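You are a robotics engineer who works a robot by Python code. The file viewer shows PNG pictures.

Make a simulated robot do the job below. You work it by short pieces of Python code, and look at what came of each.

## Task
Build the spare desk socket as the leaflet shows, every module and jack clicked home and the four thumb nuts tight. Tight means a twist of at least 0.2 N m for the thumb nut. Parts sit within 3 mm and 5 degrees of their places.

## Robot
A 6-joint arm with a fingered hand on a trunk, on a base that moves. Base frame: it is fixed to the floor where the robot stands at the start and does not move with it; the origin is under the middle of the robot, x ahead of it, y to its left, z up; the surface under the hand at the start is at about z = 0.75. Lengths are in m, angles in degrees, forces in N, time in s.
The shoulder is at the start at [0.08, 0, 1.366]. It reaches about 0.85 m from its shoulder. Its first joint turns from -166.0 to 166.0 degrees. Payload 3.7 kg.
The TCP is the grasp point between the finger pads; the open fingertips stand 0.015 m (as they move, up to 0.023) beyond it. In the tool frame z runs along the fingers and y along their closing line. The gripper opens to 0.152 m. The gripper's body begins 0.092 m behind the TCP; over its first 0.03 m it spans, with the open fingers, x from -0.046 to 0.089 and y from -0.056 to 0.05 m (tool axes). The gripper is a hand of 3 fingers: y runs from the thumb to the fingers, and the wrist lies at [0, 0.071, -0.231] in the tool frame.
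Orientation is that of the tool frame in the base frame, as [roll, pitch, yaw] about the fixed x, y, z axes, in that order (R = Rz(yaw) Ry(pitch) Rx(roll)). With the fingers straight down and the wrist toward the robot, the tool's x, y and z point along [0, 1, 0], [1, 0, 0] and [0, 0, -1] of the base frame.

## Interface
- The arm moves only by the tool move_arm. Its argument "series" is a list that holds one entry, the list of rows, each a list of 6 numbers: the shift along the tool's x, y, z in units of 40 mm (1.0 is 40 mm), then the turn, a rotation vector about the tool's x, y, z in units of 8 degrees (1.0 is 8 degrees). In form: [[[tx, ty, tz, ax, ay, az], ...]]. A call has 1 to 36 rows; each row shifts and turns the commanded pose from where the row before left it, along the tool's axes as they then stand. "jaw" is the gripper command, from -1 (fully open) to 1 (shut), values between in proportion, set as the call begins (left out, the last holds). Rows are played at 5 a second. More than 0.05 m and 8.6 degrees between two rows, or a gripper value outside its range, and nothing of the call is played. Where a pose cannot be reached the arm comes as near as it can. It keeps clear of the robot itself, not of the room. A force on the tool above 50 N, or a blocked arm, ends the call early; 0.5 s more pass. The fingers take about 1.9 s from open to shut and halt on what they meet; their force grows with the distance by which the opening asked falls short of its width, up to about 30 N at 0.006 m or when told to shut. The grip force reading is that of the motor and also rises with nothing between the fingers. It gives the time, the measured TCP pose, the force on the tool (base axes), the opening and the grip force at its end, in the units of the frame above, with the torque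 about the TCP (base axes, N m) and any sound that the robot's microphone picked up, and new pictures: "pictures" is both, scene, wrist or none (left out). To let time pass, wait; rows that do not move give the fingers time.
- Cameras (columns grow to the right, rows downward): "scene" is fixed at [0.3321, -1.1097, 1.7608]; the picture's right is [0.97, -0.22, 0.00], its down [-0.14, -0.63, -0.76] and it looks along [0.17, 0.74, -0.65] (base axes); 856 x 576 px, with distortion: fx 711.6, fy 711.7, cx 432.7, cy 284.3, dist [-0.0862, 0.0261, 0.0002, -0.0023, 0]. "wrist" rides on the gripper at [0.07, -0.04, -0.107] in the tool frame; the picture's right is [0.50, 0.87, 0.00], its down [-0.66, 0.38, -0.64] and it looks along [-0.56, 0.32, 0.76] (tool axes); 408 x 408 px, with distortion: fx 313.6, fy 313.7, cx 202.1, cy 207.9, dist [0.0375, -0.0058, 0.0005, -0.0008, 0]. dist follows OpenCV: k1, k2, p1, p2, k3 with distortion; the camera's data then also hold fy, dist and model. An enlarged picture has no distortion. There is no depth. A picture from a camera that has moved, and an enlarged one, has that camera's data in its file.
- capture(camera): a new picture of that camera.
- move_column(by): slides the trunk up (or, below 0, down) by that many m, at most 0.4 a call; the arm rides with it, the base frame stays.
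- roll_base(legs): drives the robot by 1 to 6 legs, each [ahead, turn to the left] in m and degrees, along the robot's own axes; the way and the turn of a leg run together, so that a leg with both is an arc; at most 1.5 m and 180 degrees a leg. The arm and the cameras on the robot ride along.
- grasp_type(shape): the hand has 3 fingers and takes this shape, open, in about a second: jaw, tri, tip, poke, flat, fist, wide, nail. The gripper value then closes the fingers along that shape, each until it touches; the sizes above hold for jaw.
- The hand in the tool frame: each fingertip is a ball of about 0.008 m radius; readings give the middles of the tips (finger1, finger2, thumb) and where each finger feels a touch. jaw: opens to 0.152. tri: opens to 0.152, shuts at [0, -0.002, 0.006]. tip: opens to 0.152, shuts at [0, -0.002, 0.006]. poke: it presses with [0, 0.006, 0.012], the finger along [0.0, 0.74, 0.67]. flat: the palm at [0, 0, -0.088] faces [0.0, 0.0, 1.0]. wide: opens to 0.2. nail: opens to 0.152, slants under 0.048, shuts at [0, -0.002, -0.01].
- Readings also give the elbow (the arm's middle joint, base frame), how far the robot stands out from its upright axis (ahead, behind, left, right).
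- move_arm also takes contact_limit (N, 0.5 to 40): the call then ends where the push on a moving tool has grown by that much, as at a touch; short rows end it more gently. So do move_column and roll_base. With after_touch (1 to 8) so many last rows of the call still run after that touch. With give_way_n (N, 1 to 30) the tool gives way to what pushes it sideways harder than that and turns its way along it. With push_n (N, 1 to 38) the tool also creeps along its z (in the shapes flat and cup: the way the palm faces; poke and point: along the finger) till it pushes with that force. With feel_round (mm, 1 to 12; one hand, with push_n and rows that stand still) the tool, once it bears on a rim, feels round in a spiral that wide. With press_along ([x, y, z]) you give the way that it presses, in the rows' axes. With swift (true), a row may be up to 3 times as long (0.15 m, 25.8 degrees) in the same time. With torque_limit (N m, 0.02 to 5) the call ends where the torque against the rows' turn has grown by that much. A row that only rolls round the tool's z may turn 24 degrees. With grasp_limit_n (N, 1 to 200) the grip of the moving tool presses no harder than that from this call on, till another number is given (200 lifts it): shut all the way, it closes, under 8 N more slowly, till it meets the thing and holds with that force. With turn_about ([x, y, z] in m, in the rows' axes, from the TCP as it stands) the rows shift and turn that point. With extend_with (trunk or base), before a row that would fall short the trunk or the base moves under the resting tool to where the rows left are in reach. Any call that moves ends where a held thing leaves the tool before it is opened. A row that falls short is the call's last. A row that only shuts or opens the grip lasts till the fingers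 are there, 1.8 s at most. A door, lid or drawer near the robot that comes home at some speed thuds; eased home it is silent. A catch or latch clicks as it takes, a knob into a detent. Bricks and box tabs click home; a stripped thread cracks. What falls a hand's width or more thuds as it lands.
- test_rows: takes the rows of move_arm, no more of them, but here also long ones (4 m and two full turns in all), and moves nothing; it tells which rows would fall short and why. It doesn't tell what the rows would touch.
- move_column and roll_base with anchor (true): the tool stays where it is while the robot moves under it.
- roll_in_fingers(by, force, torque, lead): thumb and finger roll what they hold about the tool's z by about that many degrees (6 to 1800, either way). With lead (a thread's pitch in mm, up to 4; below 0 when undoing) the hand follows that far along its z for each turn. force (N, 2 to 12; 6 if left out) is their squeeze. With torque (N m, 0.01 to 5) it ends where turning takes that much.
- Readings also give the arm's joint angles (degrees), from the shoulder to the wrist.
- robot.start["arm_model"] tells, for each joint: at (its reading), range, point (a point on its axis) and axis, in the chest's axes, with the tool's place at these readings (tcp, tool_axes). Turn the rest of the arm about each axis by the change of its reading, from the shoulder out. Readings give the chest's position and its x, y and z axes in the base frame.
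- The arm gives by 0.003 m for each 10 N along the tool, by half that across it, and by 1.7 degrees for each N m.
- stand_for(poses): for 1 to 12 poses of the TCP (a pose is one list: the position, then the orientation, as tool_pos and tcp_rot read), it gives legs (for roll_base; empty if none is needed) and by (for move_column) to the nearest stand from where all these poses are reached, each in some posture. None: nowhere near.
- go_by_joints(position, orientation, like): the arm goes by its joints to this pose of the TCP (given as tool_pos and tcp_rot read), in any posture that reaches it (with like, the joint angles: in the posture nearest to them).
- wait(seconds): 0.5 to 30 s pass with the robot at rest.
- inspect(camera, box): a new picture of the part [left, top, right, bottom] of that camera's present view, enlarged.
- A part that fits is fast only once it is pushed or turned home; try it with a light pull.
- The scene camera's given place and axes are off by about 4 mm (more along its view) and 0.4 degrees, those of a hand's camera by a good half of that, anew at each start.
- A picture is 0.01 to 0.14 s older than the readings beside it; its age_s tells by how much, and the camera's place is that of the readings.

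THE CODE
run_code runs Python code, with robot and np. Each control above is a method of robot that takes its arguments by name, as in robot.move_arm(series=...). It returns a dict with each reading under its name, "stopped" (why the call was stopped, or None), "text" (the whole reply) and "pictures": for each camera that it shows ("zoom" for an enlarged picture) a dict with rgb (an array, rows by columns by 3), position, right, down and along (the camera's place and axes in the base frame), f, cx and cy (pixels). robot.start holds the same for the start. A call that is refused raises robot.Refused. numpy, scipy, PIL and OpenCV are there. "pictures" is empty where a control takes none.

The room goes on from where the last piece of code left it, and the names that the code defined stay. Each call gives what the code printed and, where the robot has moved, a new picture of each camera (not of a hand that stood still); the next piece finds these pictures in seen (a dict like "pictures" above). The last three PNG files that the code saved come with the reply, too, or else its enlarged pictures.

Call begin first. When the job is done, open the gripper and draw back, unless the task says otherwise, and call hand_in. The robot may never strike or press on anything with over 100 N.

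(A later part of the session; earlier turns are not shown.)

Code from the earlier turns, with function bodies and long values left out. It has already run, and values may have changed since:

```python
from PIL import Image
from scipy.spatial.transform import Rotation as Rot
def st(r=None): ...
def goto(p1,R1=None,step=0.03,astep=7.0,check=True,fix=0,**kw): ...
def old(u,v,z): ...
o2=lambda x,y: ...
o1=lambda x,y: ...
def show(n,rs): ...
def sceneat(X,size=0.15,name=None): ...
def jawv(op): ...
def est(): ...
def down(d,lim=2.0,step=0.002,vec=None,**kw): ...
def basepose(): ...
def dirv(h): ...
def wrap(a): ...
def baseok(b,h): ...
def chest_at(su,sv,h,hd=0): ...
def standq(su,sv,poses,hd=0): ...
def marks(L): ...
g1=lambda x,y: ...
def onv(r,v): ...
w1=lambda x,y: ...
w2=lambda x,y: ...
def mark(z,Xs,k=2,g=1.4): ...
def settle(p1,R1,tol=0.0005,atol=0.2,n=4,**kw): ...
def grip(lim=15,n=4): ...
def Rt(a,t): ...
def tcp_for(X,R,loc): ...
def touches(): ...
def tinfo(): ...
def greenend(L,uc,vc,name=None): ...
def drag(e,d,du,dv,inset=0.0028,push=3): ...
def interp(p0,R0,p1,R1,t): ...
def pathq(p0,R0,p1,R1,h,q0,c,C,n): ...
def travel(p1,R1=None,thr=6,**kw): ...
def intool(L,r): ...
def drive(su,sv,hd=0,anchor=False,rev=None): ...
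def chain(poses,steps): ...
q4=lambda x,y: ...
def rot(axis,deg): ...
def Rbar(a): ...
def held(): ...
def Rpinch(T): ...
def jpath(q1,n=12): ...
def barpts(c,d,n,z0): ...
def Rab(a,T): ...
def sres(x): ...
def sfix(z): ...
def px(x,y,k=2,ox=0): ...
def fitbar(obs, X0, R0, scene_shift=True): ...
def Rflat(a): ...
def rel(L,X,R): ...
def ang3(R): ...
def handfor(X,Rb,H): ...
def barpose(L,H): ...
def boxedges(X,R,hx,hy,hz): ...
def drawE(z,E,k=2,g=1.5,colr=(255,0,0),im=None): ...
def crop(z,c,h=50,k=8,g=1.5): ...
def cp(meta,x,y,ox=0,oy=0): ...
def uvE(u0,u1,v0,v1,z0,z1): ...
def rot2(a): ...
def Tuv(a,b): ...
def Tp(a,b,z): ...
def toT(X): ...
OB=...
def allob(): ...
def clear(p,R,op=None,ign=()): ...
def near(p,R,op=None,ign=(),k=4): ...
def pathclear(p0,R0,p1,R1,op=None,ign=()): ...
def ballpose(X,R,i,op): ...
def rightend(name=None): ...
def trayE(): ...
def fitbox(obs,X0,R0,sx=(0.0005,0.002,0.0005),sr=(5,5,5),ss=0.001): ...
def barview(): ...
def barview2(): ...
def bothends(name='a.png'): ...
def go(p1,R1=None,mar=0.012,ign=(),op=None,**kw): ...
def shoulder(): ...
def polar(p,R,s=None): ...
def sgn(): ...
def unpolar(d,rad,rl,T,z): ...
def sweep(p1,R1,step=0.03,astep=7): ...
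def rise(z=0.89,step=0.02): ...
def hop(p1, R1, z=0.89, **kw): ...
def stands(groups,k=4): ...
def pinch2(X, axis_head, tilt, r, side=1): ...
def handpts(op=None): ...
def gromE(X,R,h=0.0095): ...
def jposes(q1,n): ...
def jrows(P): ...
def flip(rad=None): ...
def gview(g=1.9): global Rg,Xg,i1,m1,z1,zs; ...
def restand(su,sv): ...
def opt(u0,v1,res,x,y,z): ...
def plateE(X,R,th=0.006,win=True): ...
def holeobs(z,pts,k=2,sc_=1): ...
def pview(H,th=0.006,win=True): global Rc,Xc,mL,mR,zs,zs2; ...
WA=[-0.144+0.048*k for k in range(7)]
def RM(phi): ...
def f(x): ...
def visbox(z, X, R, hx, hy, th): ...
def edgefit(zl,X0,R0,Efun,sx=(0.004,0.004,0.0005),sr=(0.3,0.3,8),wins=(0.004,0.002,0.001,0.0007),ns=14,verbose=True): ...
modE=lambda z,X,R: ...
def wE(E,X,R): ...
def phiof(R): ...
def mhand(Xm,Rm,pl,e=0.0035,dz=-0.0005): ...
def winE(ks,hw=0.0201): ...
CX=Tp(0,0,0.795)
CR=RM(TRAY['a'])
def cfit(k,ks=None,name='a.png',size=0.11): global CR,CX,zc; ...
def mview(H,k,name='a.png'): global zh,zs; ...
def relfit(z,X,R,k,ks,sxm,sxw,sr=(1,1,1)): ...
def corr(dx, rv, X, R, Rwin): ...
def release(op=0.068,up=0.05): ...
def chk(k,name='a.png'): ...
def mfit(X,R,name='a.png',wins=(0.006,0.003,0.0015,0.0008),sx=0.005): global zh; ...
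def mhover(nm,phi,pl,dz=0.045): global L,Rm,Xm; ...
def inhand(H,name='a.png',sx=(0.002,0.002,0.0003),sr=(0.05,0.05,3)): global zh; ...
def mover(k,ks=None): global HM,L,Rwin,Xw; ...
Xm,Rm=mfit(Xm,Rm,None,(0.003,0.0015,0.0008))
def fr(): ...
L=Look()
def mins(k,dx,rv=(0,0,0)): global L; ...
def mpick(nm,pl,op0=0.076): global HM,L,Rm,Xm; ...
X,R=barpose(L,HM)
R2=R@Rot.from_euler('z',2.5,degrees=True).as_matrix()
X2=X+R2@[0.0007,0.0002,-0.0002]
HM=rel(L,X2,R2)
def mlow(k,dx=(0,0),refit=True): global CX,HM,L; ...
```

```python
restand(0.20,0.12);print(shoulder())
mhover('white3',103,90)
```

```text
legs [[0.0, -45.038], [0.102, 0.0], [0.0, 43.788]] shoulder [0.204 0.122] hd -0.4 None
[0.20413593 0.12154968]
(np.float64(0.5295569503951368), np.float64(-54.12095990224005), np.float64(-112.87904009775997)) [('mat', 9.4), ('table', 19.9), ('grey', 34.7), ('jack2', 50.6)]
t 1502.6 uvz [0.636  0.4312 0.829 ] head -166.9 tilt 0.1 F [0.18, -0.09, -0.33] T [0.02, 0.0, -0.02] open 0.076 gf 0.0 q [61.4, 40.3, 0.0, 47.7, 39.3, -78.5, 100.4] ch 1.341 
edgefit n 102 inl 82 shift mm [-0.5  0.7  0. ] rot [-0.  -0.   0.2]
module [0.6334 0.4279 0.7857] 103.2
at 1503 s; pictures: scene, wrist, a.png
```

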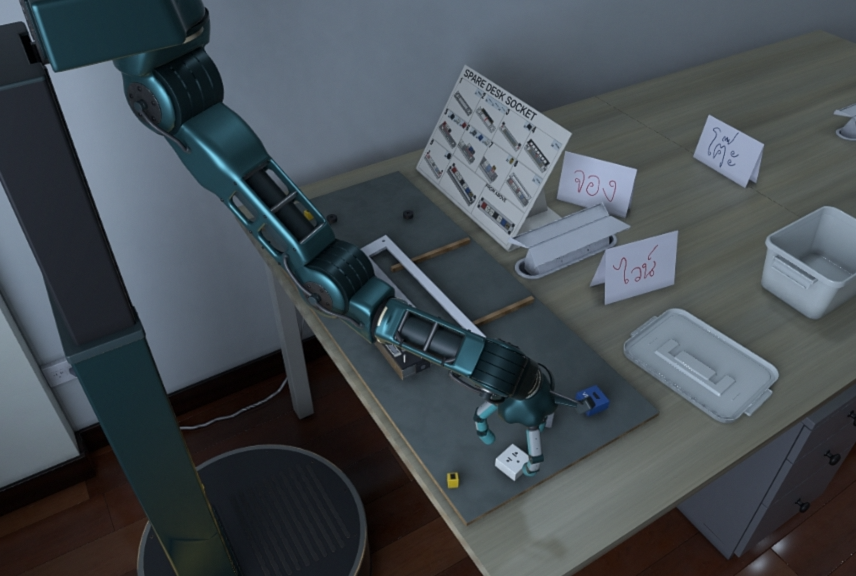

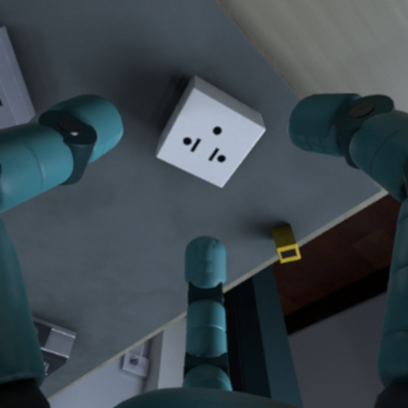

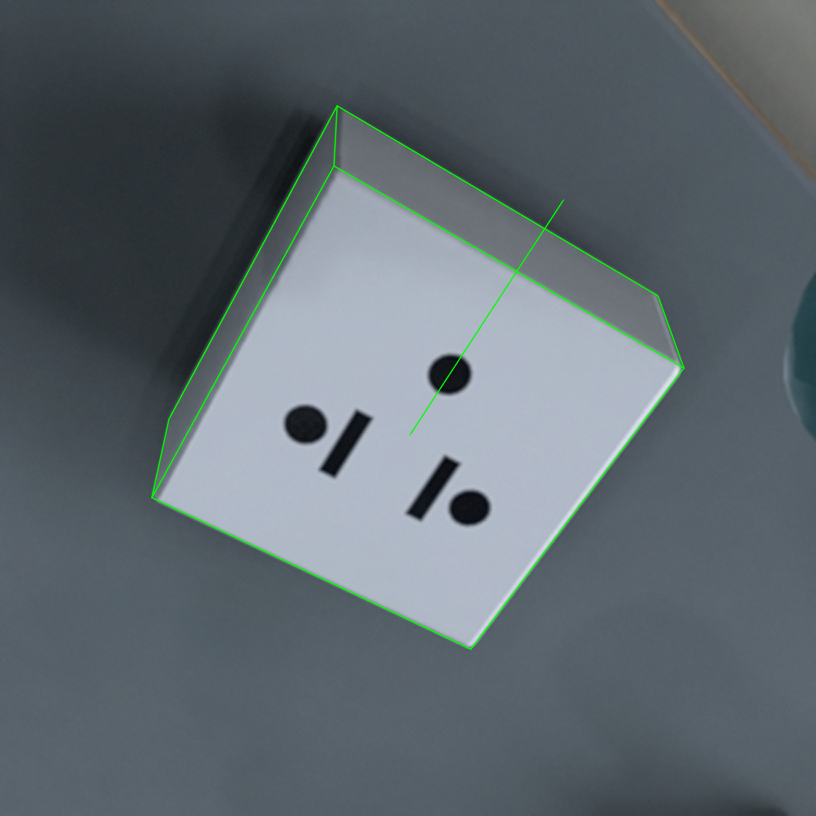

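```python
mpick('white3',90);mover(4)
```

```text
[('mat', 8.9), ('table', 19.4), ('grey', 34.5), ('jack2', 49.7)]
1.2949999999999997 [6.0, 10.0, 14.0, 19.0, 24.0, 30.0, 20.0, -1.0, -1.0, -1.0, -1.0]
edgefit n 102 inl 80 shift mm [-0.1  1.1  0. ] rot [-0.  -0.  -0.2]
module [0.6324 0.4275 0.7857] 103.0
settle 2 err uvz mm [0.5 0.1 0.6] rot [-0.13  0.09 -0.  ]
settle 2 err uvz mm [ 0.8 -0.1 -0.1] rot [-0.12  0.07 -0.06]
0.058 ([36.5, 37.0, 36.8], [False, False, False], 0.0)
0.052 ([34.6, 34.6, 33.5], [False, False, False], 0.1)
0.048 ([34.1, 33.5, 33.0], [True, True, False], 0.1)
0.044 ([32.2, 30.8, 25.7], [True, True, True], 12.1)
0.04 ([32.8, 30.8, 25.7], [True, True, True], 11.8)
edgefit n 87 inl 65 shift mm [1.8 1.5 0.2] rot [ 0.  -0.  -0.8]
module [0.4615 0.0203 0.7859] [  0.    -0.   102.23]
t 1521.3 uvz [0.6332 0.4323 0.885 ] head -166.8 tilt 0.2 F [0.26, 0.05, 0.2] T [0.04, 0.0, 0.01] open 0.046 gf 11.3 q [61.3, 40.0, 0.0, 70.0, 38.6, -95.7, 114.4] ch 1.298 
   | touch: [[0.0218, 0.0161, 0.0051], [-0.0215, 0.0146, 0.0053], [0.0008, -0.0211, 0.0047]]
edgefit n 91 inl 73 shift mm [ 0.2 -0.2  0.3] rot [ 0.  -0.  -0.2]
module [0.4629 0.0208 0.8863] [ 6.00e-02 -1.00e-02  1.02e+02]
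(np.float64(0.28771142783661424), np.float64(-2.8247646680038656), np.float64(93.77419974903535))
t 1538.5 uvz [0.2193 0.41   0.8695] head 91.0 tilt 0.1 F [-0.01, 0.02, -0.46] T [-0.02, -0.02, 0.07] open 0.0455 gf 12.1 q [-11.1, -1.1, 0.0, 97.9, -40.2, -101.6, -86.8] ch 1.445 
   | touch: [[0.0219, 0.0154, 0.0053], [-0.0211, 0.0149, 0.0055], [0.0003, -0.0206, 0.0045]]
edgefit n 94 inl 67 shift mm [ 0.1 -0.3  0.2] rot [-0.   0.   0.9]
module [0.0477 0.0009 0.8707] [0.07 0.22 0.76]
edgefit n 83 inl 75 shift mm [ 0.4  1.4 -0. ] rot [-0.  -0.   0.3]
window [0.0483 0.001  0.795 ] 0.15
at 1539 s; pictures: scene, wrist, a.png, b.png
```

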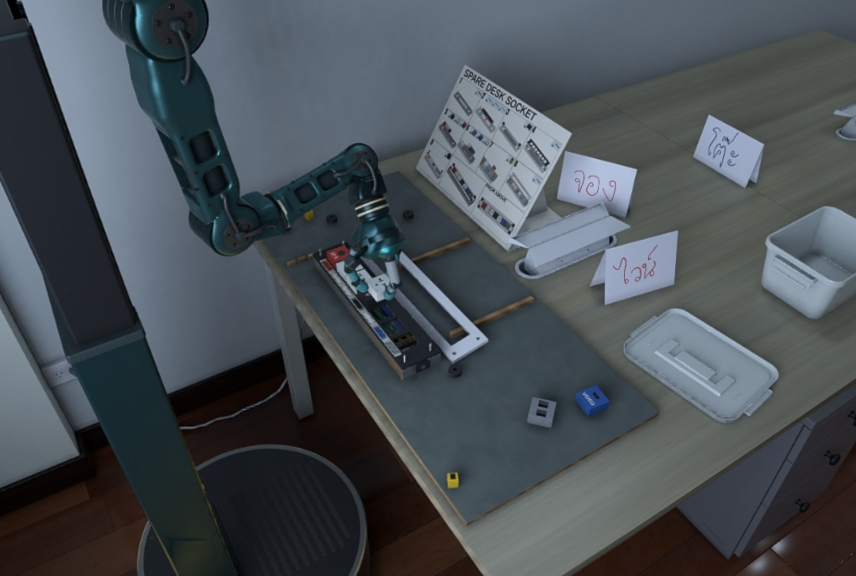

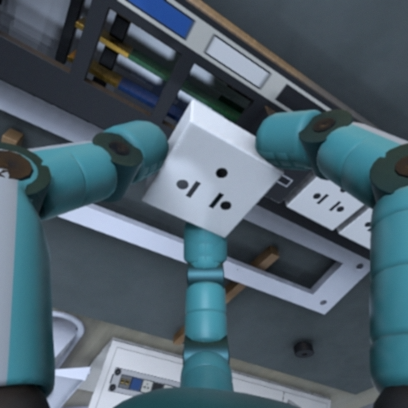

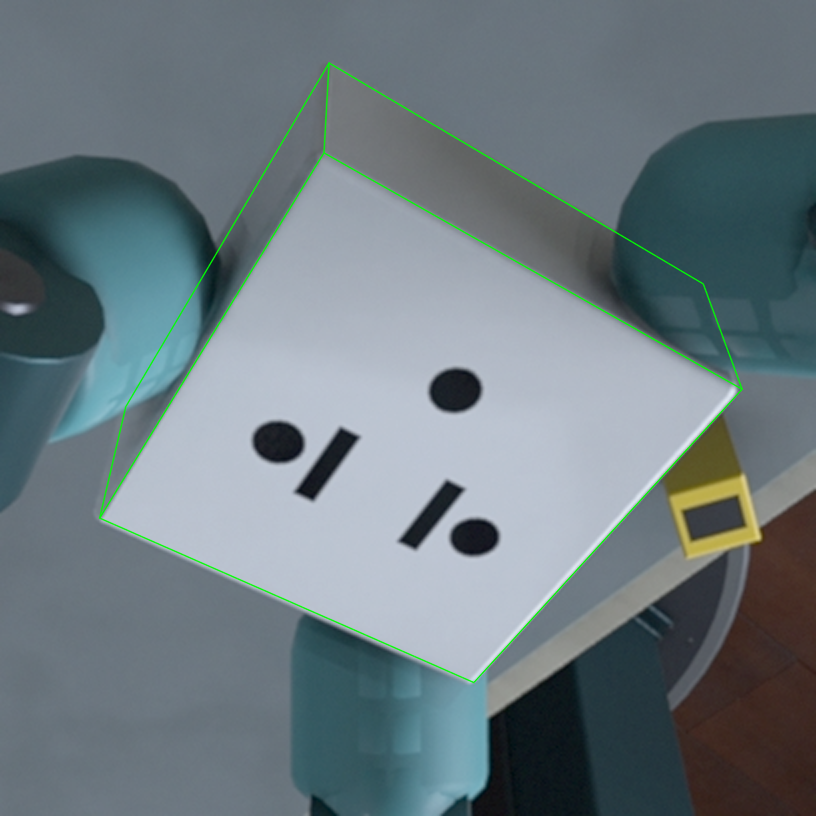

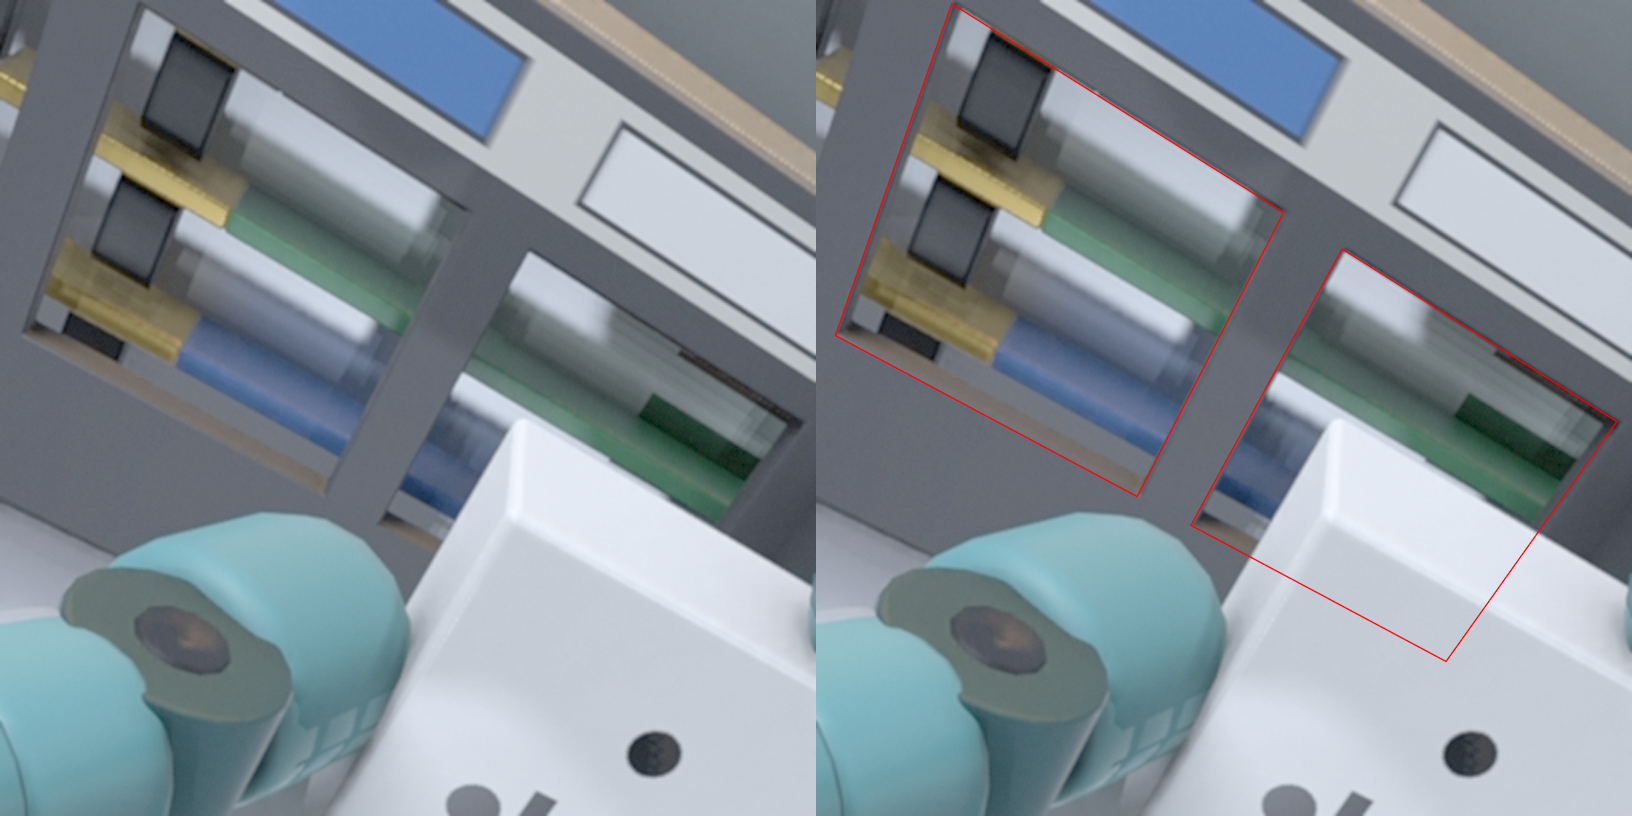

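```python
mlow(4,(-0.2,-0.3))
```

```text
[('m3', 5.2), ('carrier', 12.4), ('t_near', 21.2), ('t_far', 21.4)]
settle 3 err uvz mm [-0.8 -0.4 -1.5] rot [ 0.19  0.27 -0.2 ]
t 1545.7 uvz [0.2205 0.4094 0.8242] head 90.6 tilt 0.5 F [0.11, -0.02, 0.19] T [-0.02, 0.02, 0.0] open 0.0458 gf 12.5 q [-11.2, 0.2, 0.0, 86.4, -39.6, -94.3, -80.0] ch 1.445 
   | touch: [[0.0217, 0.0166, 0.0041], [-0.0212, 0.0154, 0.0048], [0.0002, -0.0198, 0.0048]]
edgefit n 95 inl 76 shift mm [-0.  -0.3  0.4] rot [-0.   0.  -0.3]
module [4.880e-02 8.000e-04 8.259e-01] [-0.19 -0.26  0.04]
module vs window mm [ 0.7  0.1 30.9] rot [-0.2 -0.3 -0.1]
at 1546 s; pictures: scene, wrist, a.png, b.png
```

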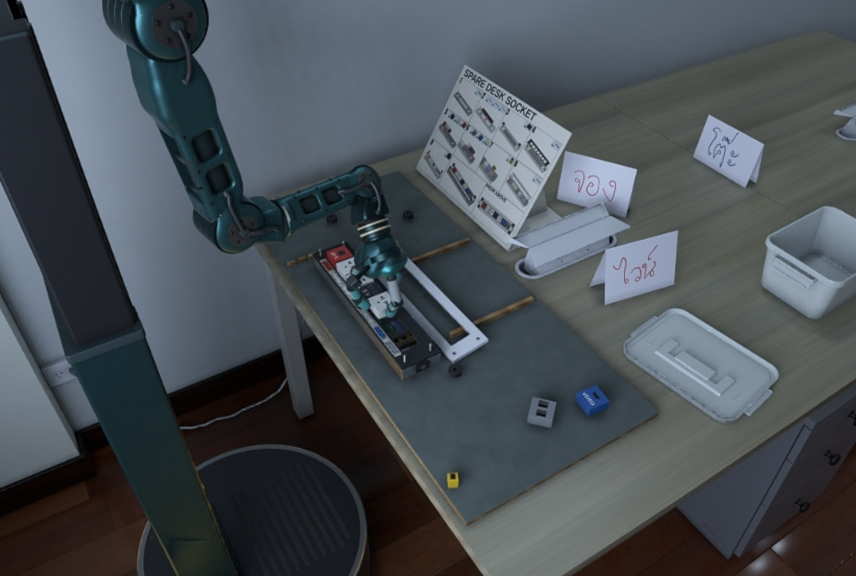

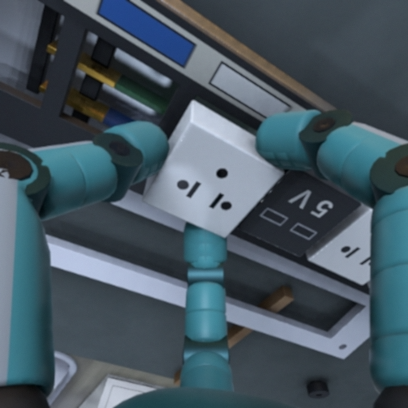

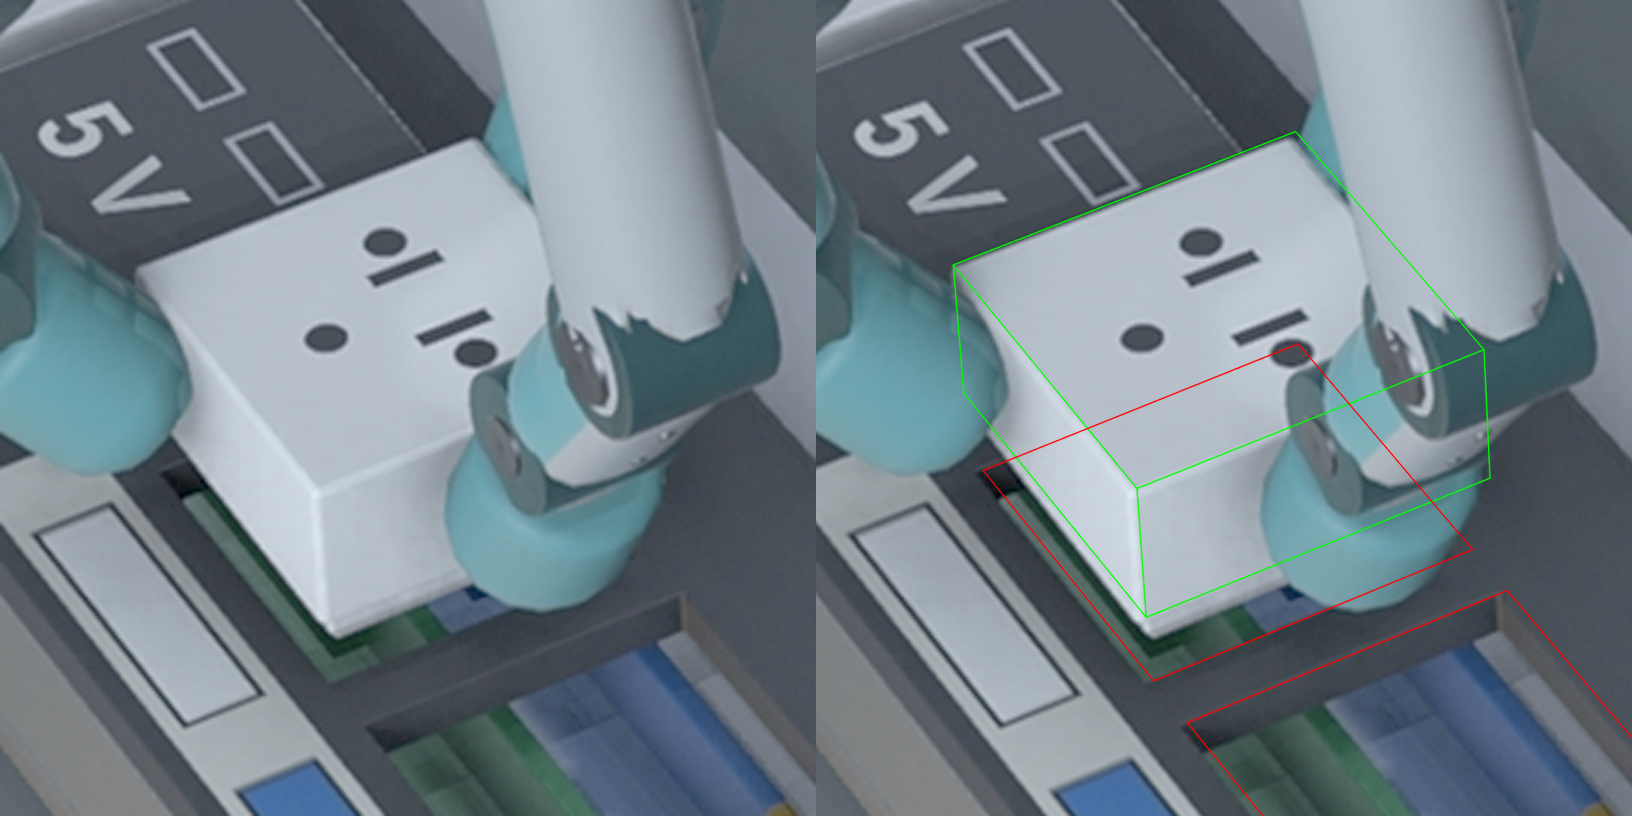

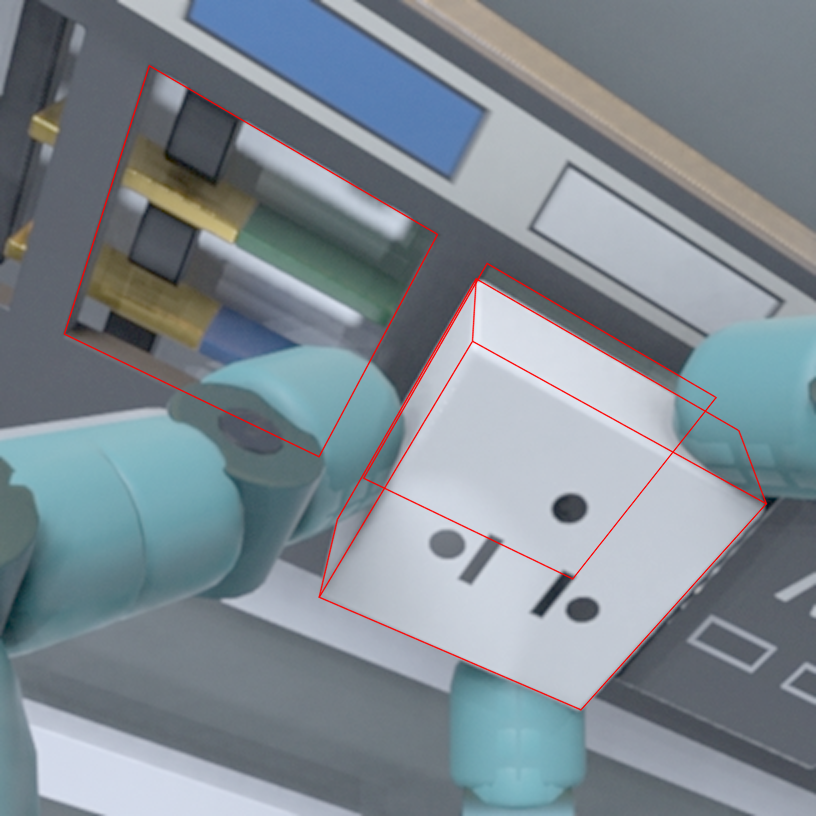

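```python
mins(4,(0.7,0.3))
```

```text
settle 2 err uvz mm [-0.   0.2 -0.2] rot [-0.   -0.03  0.02]
t 1552.5 uvz [0.219  0.4099 0.8131] head 90.7 tilt 0.4 F [0.3, 0.3, 1.3] T [0.04, -0.01, 0.02] open 0.0458 gf 12.5 q [-11.2, 0.5, 0.0, 83.6, -39.5, -92.4, -78.4] ch 1.445 STOP:stopped in row 14: the force on the tool changed by as much as was asked; the commanded pose now lies on the row's line, as far along as the tool got
   | touch: [[0.0221, 0.0167, 0.0047], [-0.0204, 0.0149, 0.0051], [0.0003, -0.0195, 0.0036]]
   | heard: snap
   | stopped in row 14: the force on the tool changed by as much as was asked; the commanded pose now lies on the row's line, as far along as the tool got
went 11.154332156777524
t 1554.3 uvz [0.2191 0.4081 0.8121] head 90.7 tilt 0.4 F [0.8, 1.1, 2.0] T [0.0, 0.01, 0.01] open 0.0452 gf 12.1 q [-11.2, 0.4, 0.0, 83.6, -39.5, -92.4, -78.3] ch 1.445 STOP:stopped in row 6: the force on the tool changed by as much as was asked; the commanded pose now lies on the row's line, as far along as the tool got
   | touch: [[0.0221, 0.0161, 0.0049], [-0.0211, 0.0148, 0.0047], [-0.0003, -0.0192, 0.0048]]
   | stopped in row 6: the force on the tool changed by as much as was asked; the commanded pose now lies on the row's line, as far along as the tool got
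went 11.897759580969058
t 1556.7 uvz [0.2182 0.4102 0.8105] head 90.6 tilt 0.5 F [0.23, -0.23, 0.4] T [0.01, -0.01, 0.01] open 0.0694 gf 0.1 q [-11.4, 0.6, 0.0, 83.3, -39.5, -92.4, -78.1] ch 1.445 
edgefit n 101 inl 99 shift mm [ 0.2 -0.   0.3] rot [-3.1  0.  -0.1]
seated [4.830e-02 7.000e-04 8.143e-01] [-3.08  0.05  0.02]
at 1559 s; pictures: scene, wrist, a.png
```

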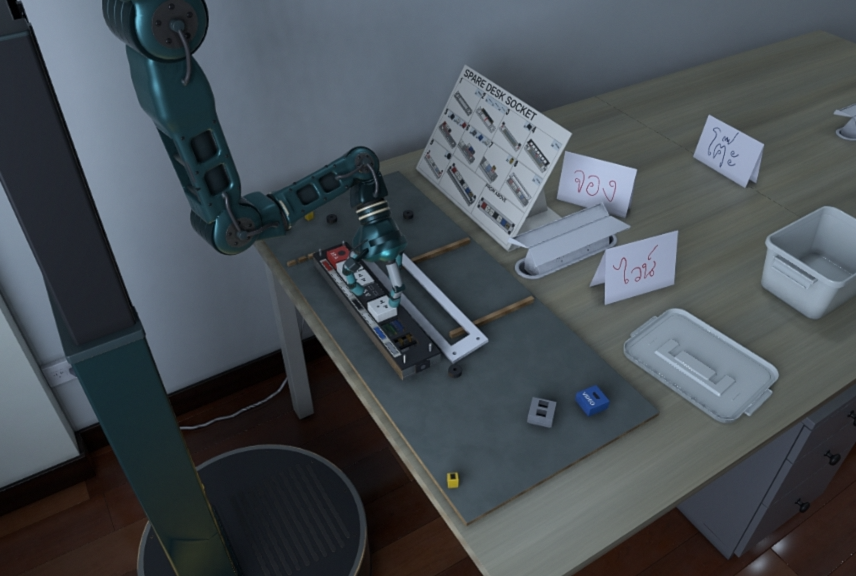

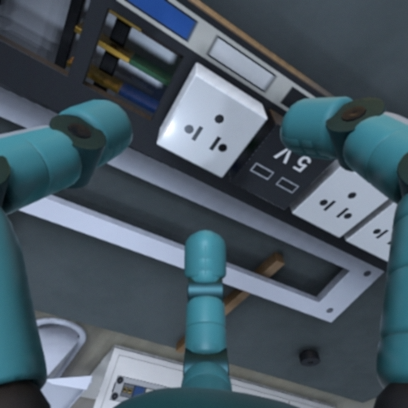

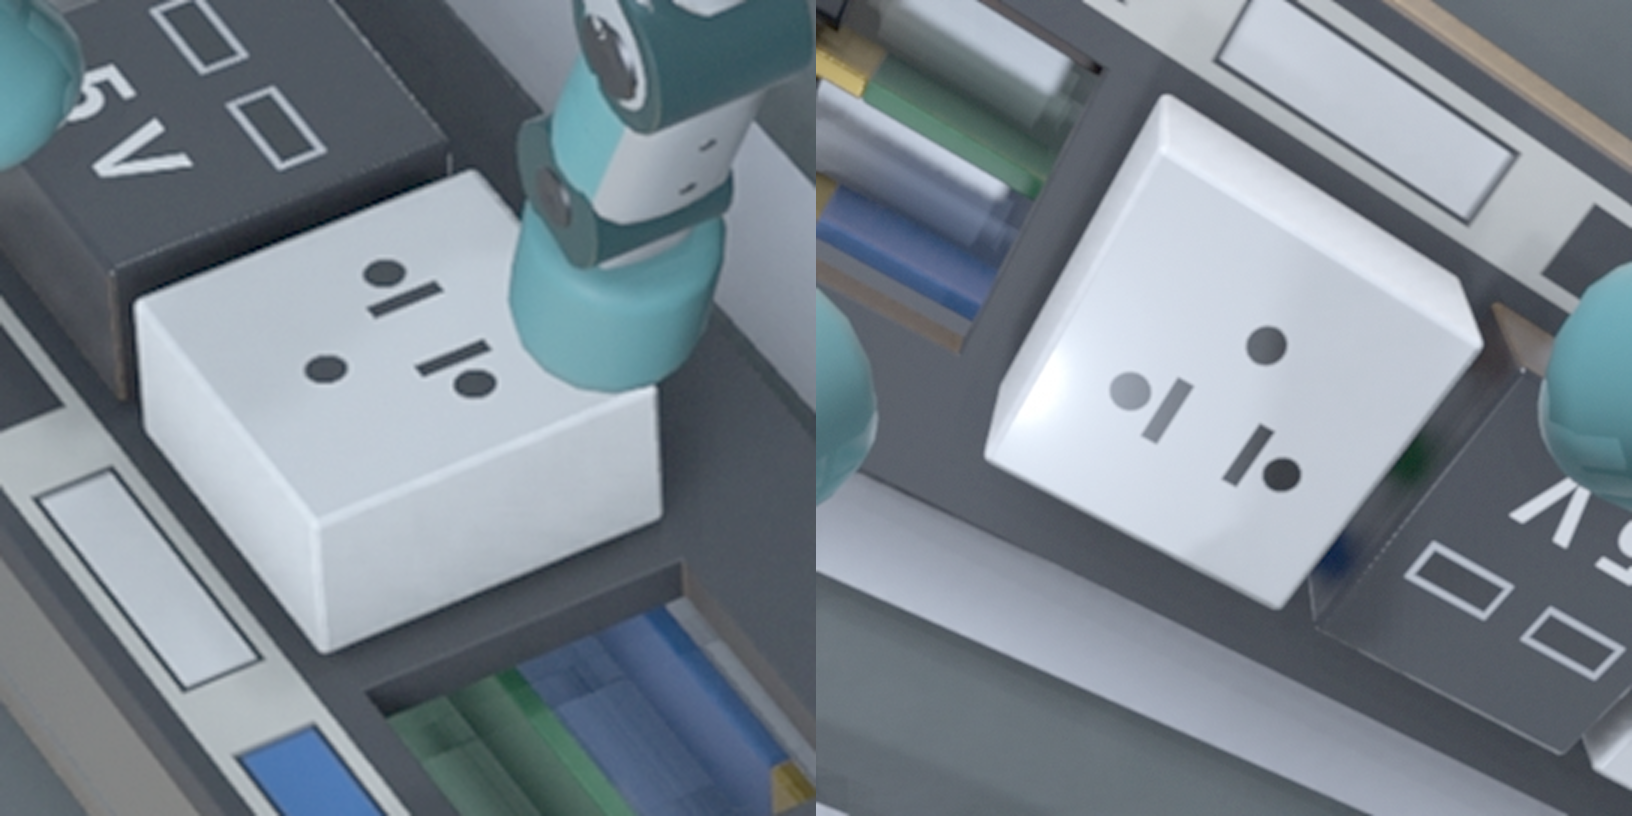

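```python
restand(0.40,0.16);print(shoulder())
mhover('grey',132,90);L.ortho(0.535,0.615,0.49,0.575,0.7857,0.0001,'b.png');Xg,Rg=Xm,Rm
mhover('blue',-6,-150)
```

```text
legs [[0.0, -78.331], [0.202, 0.0], [0.0, 78.781]] shoulder [0.402 0.164] hd 2.4 None
[0.40161043 0.1637166 ]
(np.float64(0.4093351917919371), np.float64(-24.699986288605437), np.float64(-113.30001371139454)) [('mat', 9.4), ('table', 19.9), ('blue', 40.9), ('nut4', 134.5)]
t 1585.6 uvz [0.5748 0.5358 0.8282] head -137.8 tilt 0.2 F [-0.09, 0.01, -0.04] T [0.02, 0.0, 0.01] open 0.0762 gf 0.0 q [36.7, 16.7, 0.0, 66.0, 39.9, -75.7, 95.6] ch 1.445 
edgefit n 100 inl 72 shift mm [-0.1  0.4  0. ] rot [-0.  -0.   0.1]
module [0.5748 0.5327 0.7857] 132.1
(np.float64(0.5025827811137763), np.float64(-23.697916441905114), np.float64(-132.3020835580949)) [('mat', 9.4), ('grey', 9.5), ('table', 19.9), ('lid', 85.2)]
t 1590.5 uvz [0.6045 0.6228 0.8303] head -156.6 tilt 0.2 F [0.09, -0.06, 0.01] T [0.02, 0.0, -0.01] open 0.0763 gf 0.0 q [32.5, 35.1, 0.0, 34.3, 41.8, -51.4, 104.8] ch 1.445 
edgefit n 102 inl 82 shift mm [ 0.4  1.  -0. ] rot [ 0.  -0.  -0.5]
module [0.602  0.6254 0.7857] -6.5
at 1591 s; pictures: scene, wrist, b.png, a.png
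```

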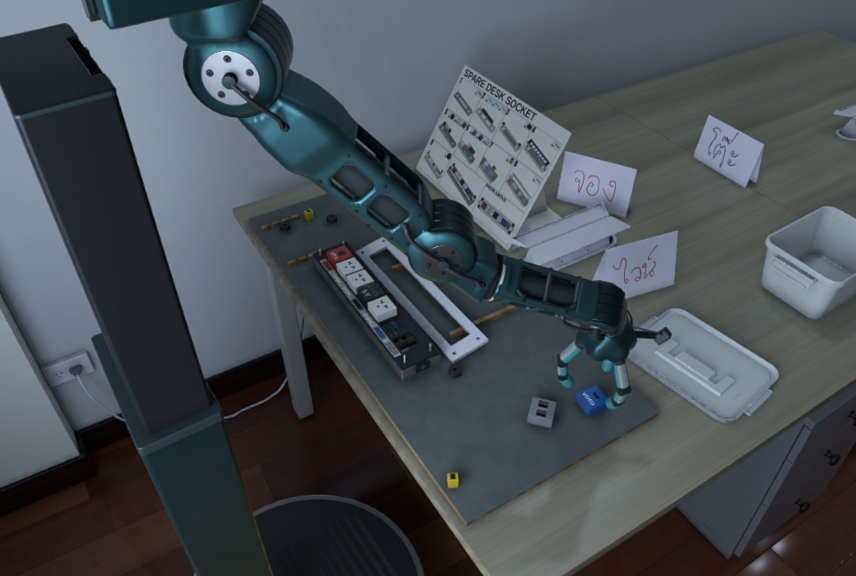

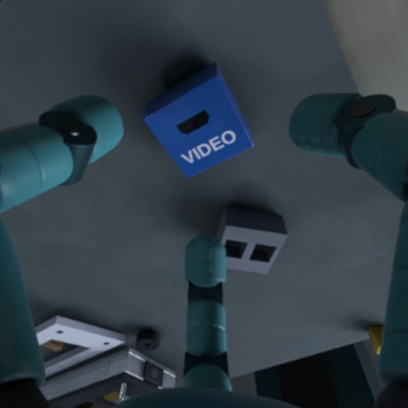

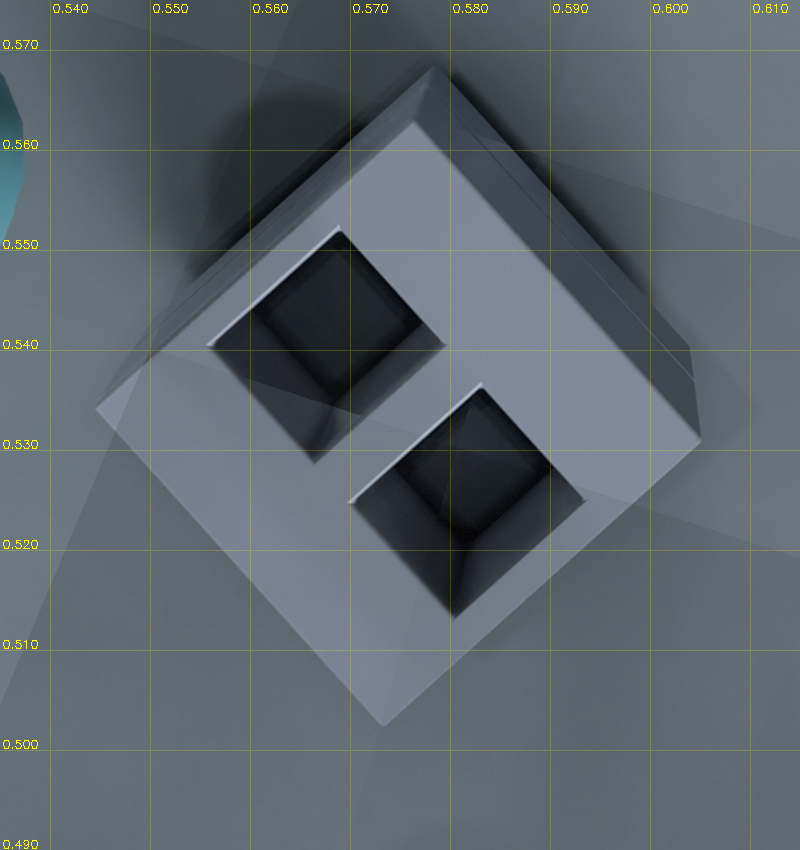

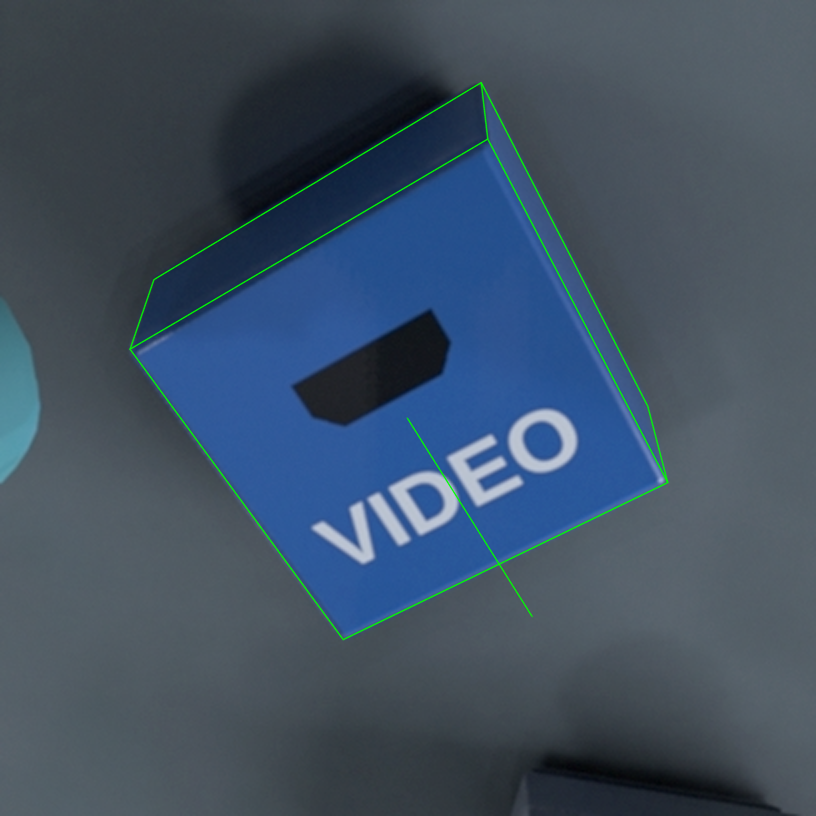

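```python
OB['grey']=(0.5748,0.5327,132.1,0.0215,0.0215,0.786)
mpick('blue',-150);restand(0.24,0.10);print(fr());mover(5)
```

```text
[('mat', 8.9), ('grey', 10.6), ('table', 19.4), ('lid', 84.0)]
1.3299999999999996 [9.0, 14.0, 19.0, 24.0, 29.0, 35.0, 41.0, 34.0, 17.0, -1.0, -1.0]
edgefit n 101 inl 69 shift mm [-0.5  0.6  0. ] rot [ 0. -0. -0.]
module [0.6016 0.626  0.7857] -6.6
settle 2 err uvz mm [-0.5  0.2  0. ] rot [-0.07  0.38 -0.04]
settle 2 err uvz mm [ 0.1 -0.4 -0.6] rot [ 0.12 -0.27 -0.03]
0.058 ([36.8, 36.9, 37.1], [False, False, False], 0.1)
0.052 ([34.0, 34.3, 34.3], [False, False, False], 0.1)
0.048 ([32.2, 34.0, 32.9], [False, True, True], 0.0)
0.044 ([27.0, 31.3, 31.7], [True, True, True], 11.7)
0.04 ([27.0, 30.5, 31.7], [True, True, True], 11.8)
edgefit n 94 inl 54 shift mm [ 1.  -0.7  0.1] rot [ 0.  -0.   0.8]
module [0.4331 0.2166 0.7858] [ 0.01 -0.01 -5.74]
t 1610.5 uvz [0.6034 0.6254 0.8848] head -156.6 tilt 0.3 F [-0.33, 0.52, -0.65] T [0.04, 0.01, 0.02] open 0.047 gf 11.8 q [32.4, 30.2, 0.0, 80.9, 31.5, -85.5, 131.3] ch 1.332 
   | touch: [[0.0185, 0.0098, 0.0054], [-0.0235, 0.0112, 0.0059], [-0.0038, -0.027, 0.0061]]
edgefit n 87 inl 57 shift mm [-0.1 -0.5 -0.2] rot [ 0. -0.  0.]
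module [0.4315 0.2158 0.8859] [ 0.06  0.03 -5.7 ]
legs [[0.0, 87.169], [0.167, 0.0], [0.0, -89.419]] shoulder [0.235 0.098] hd 2.6 None
([26.2, 29.6, 30.5], [True, True, True], 12.4)
(np.float64(0.315298759584793), np.float64(-5.961856787060441), np.float64(-144.70820451231018))
t 1632.3 uvz [0.2676 0.4109 0.8693] head -150.5 tilt 0.6 F [-0.03, 0.05, -0.62] T [0.01, -0.04, 0.02] open 0.0467 gf 12.0 q [17.7, -6.0, 0.0, 97.5, 30.7, -64.5, 128.6] ch 1.470 
   | touch: [[0.0187, 0.0098, 0.005], [-0.0243, 0.01, 0.0065], [-0.0019, -0.0269, 0.0048]]
edgefit n 95 inl 58 shift mm [0.2 1.3 0.4] rot [ 0.  -0.   0.5]
module [0.0964 0.0021 0.8696] [-0.01  0.34  0.94]
edgefit n 84 inl 64 shift mm [ 0.6 -1.5 -0. ] rot [ 0.   0.  -0.3]
window [ 9.67e-02 -5.00e-04  7.95e-01] -0.15
at 1632 s; pictures: scene, wrist, a.png, b.png
```

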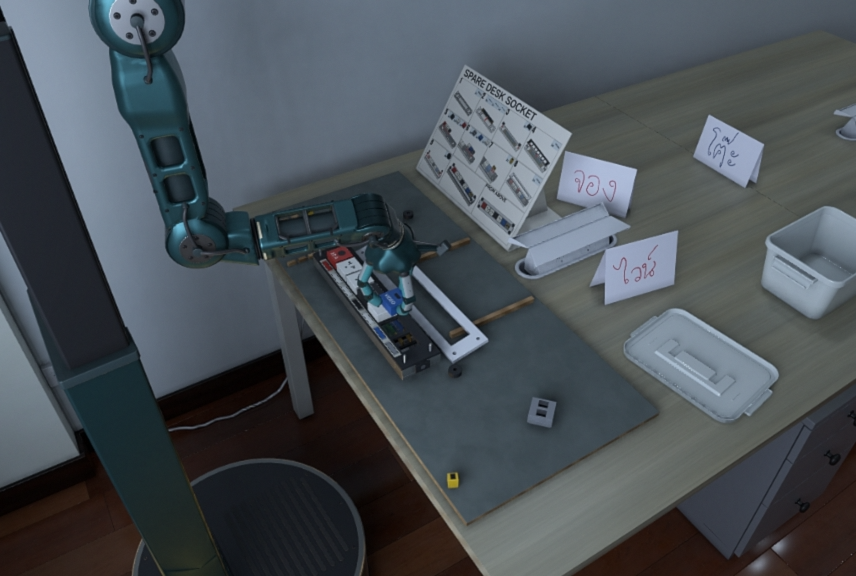

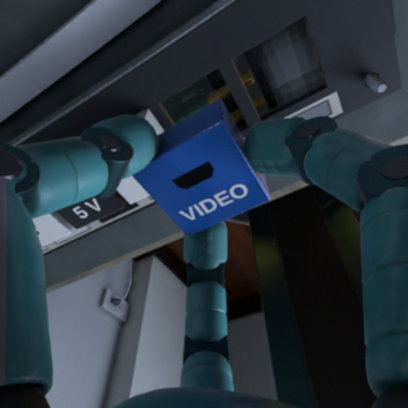

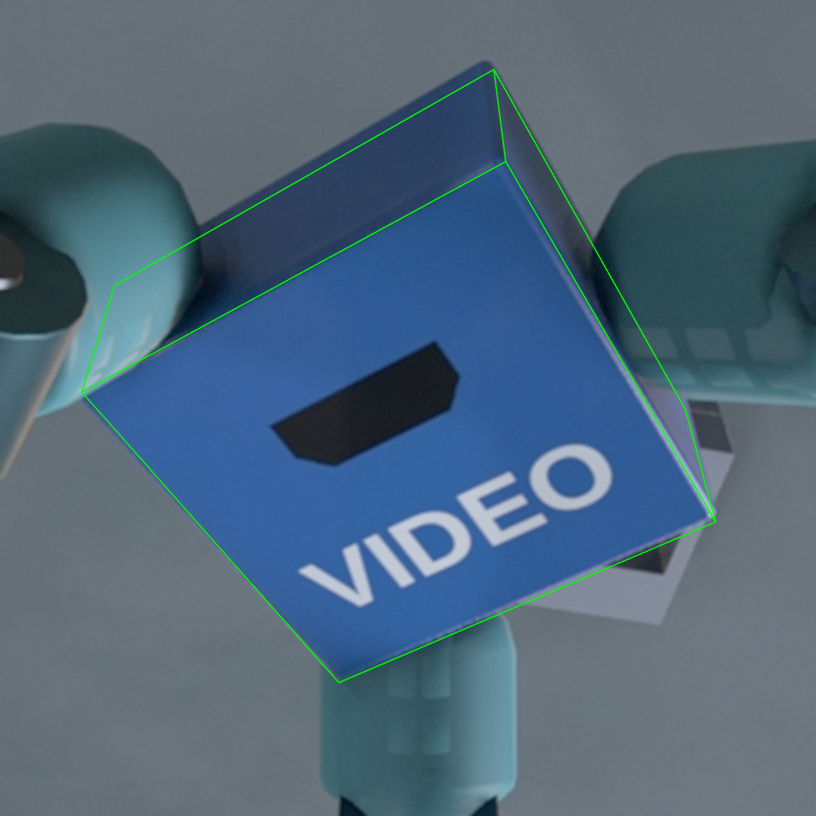

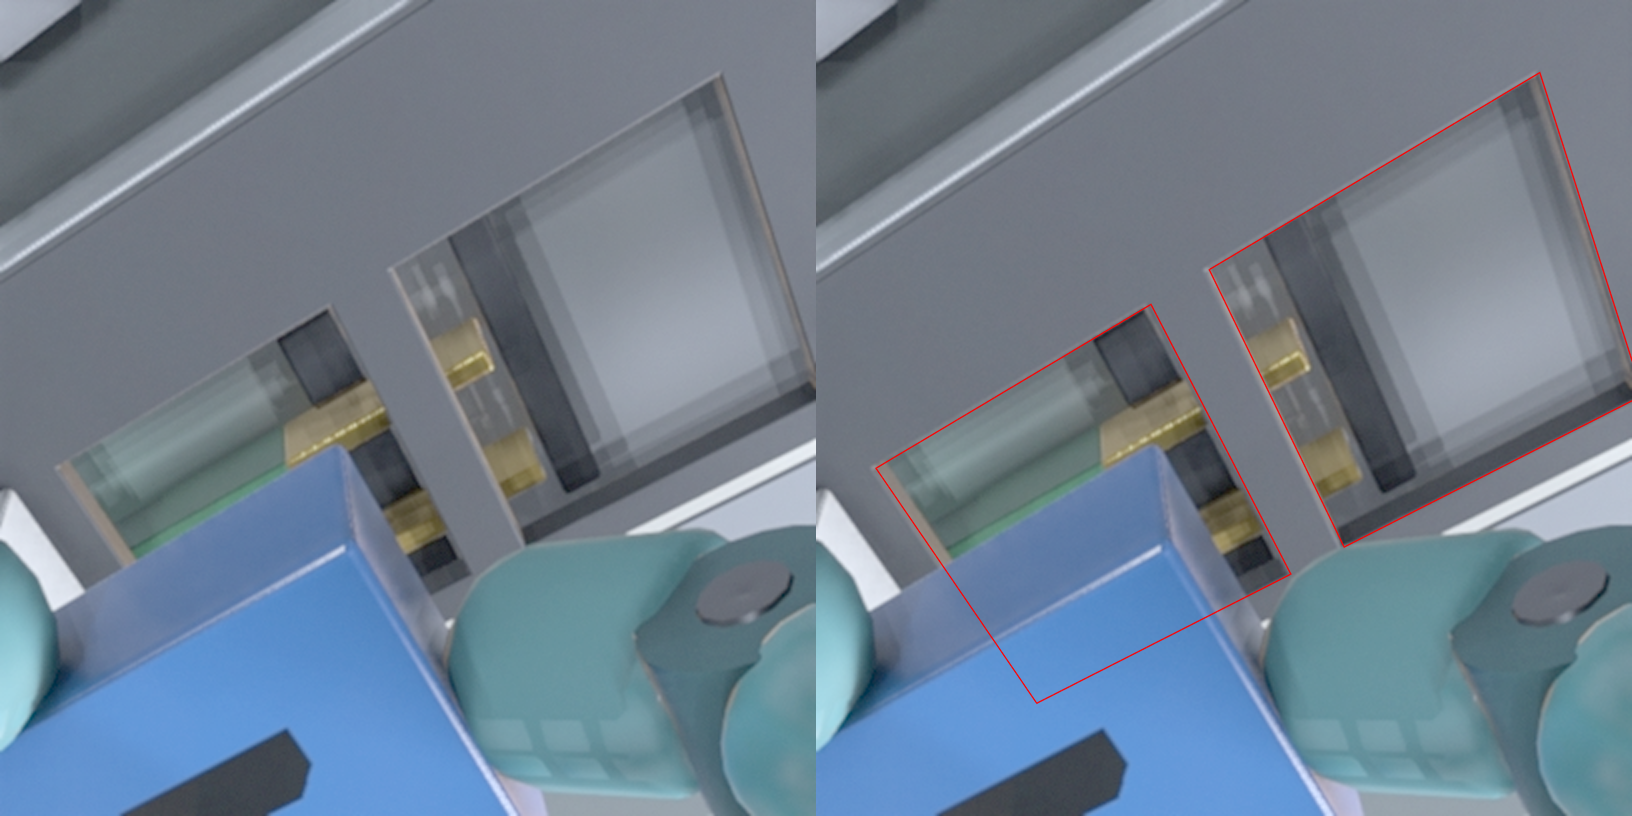

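```python
mlow(5,(-0.5,0.2))
```

```text
[('m4', 5.4), ('carrier', 12.9), ('t_far', 21.4), ('t_near', 21.6)]
settle 3 err uvz mm [ 0.  -1.   0.7] rot [-0.06  0.26 -0.07]
t 1639.4 uvz [0.2671 0.4102 0.8222] head -151.4 tilt 0.1 F [-0.35, -0.08, -0.54] T [-0.01, 0.03, -0.01] open 0.0464 gf 11.7 q [17.1, -5.1, 0.0, 86.4, 32.7, -54.7, 123.8] ch 1.470 
   | touch: [[0.0168, 0.0104, 0.0045], [-0.0243, 0.0109, 0.0062], [-0.0023, -0.0269, 0.0062]]
edgefit n 96 inl 64 shift mm [-0.2  0.3  0.3] rot [ 0.  -0.  -0.5]
module [0.0959 0.0009 0.8236] [ 0.07 -0.26 -0.56]
module vs window mm [-0.2  1.2 28.6] rot [ 0.1 -0.3 -0.4]
at 1639 s; pictures: scene, wrist, a.png, b.png
```

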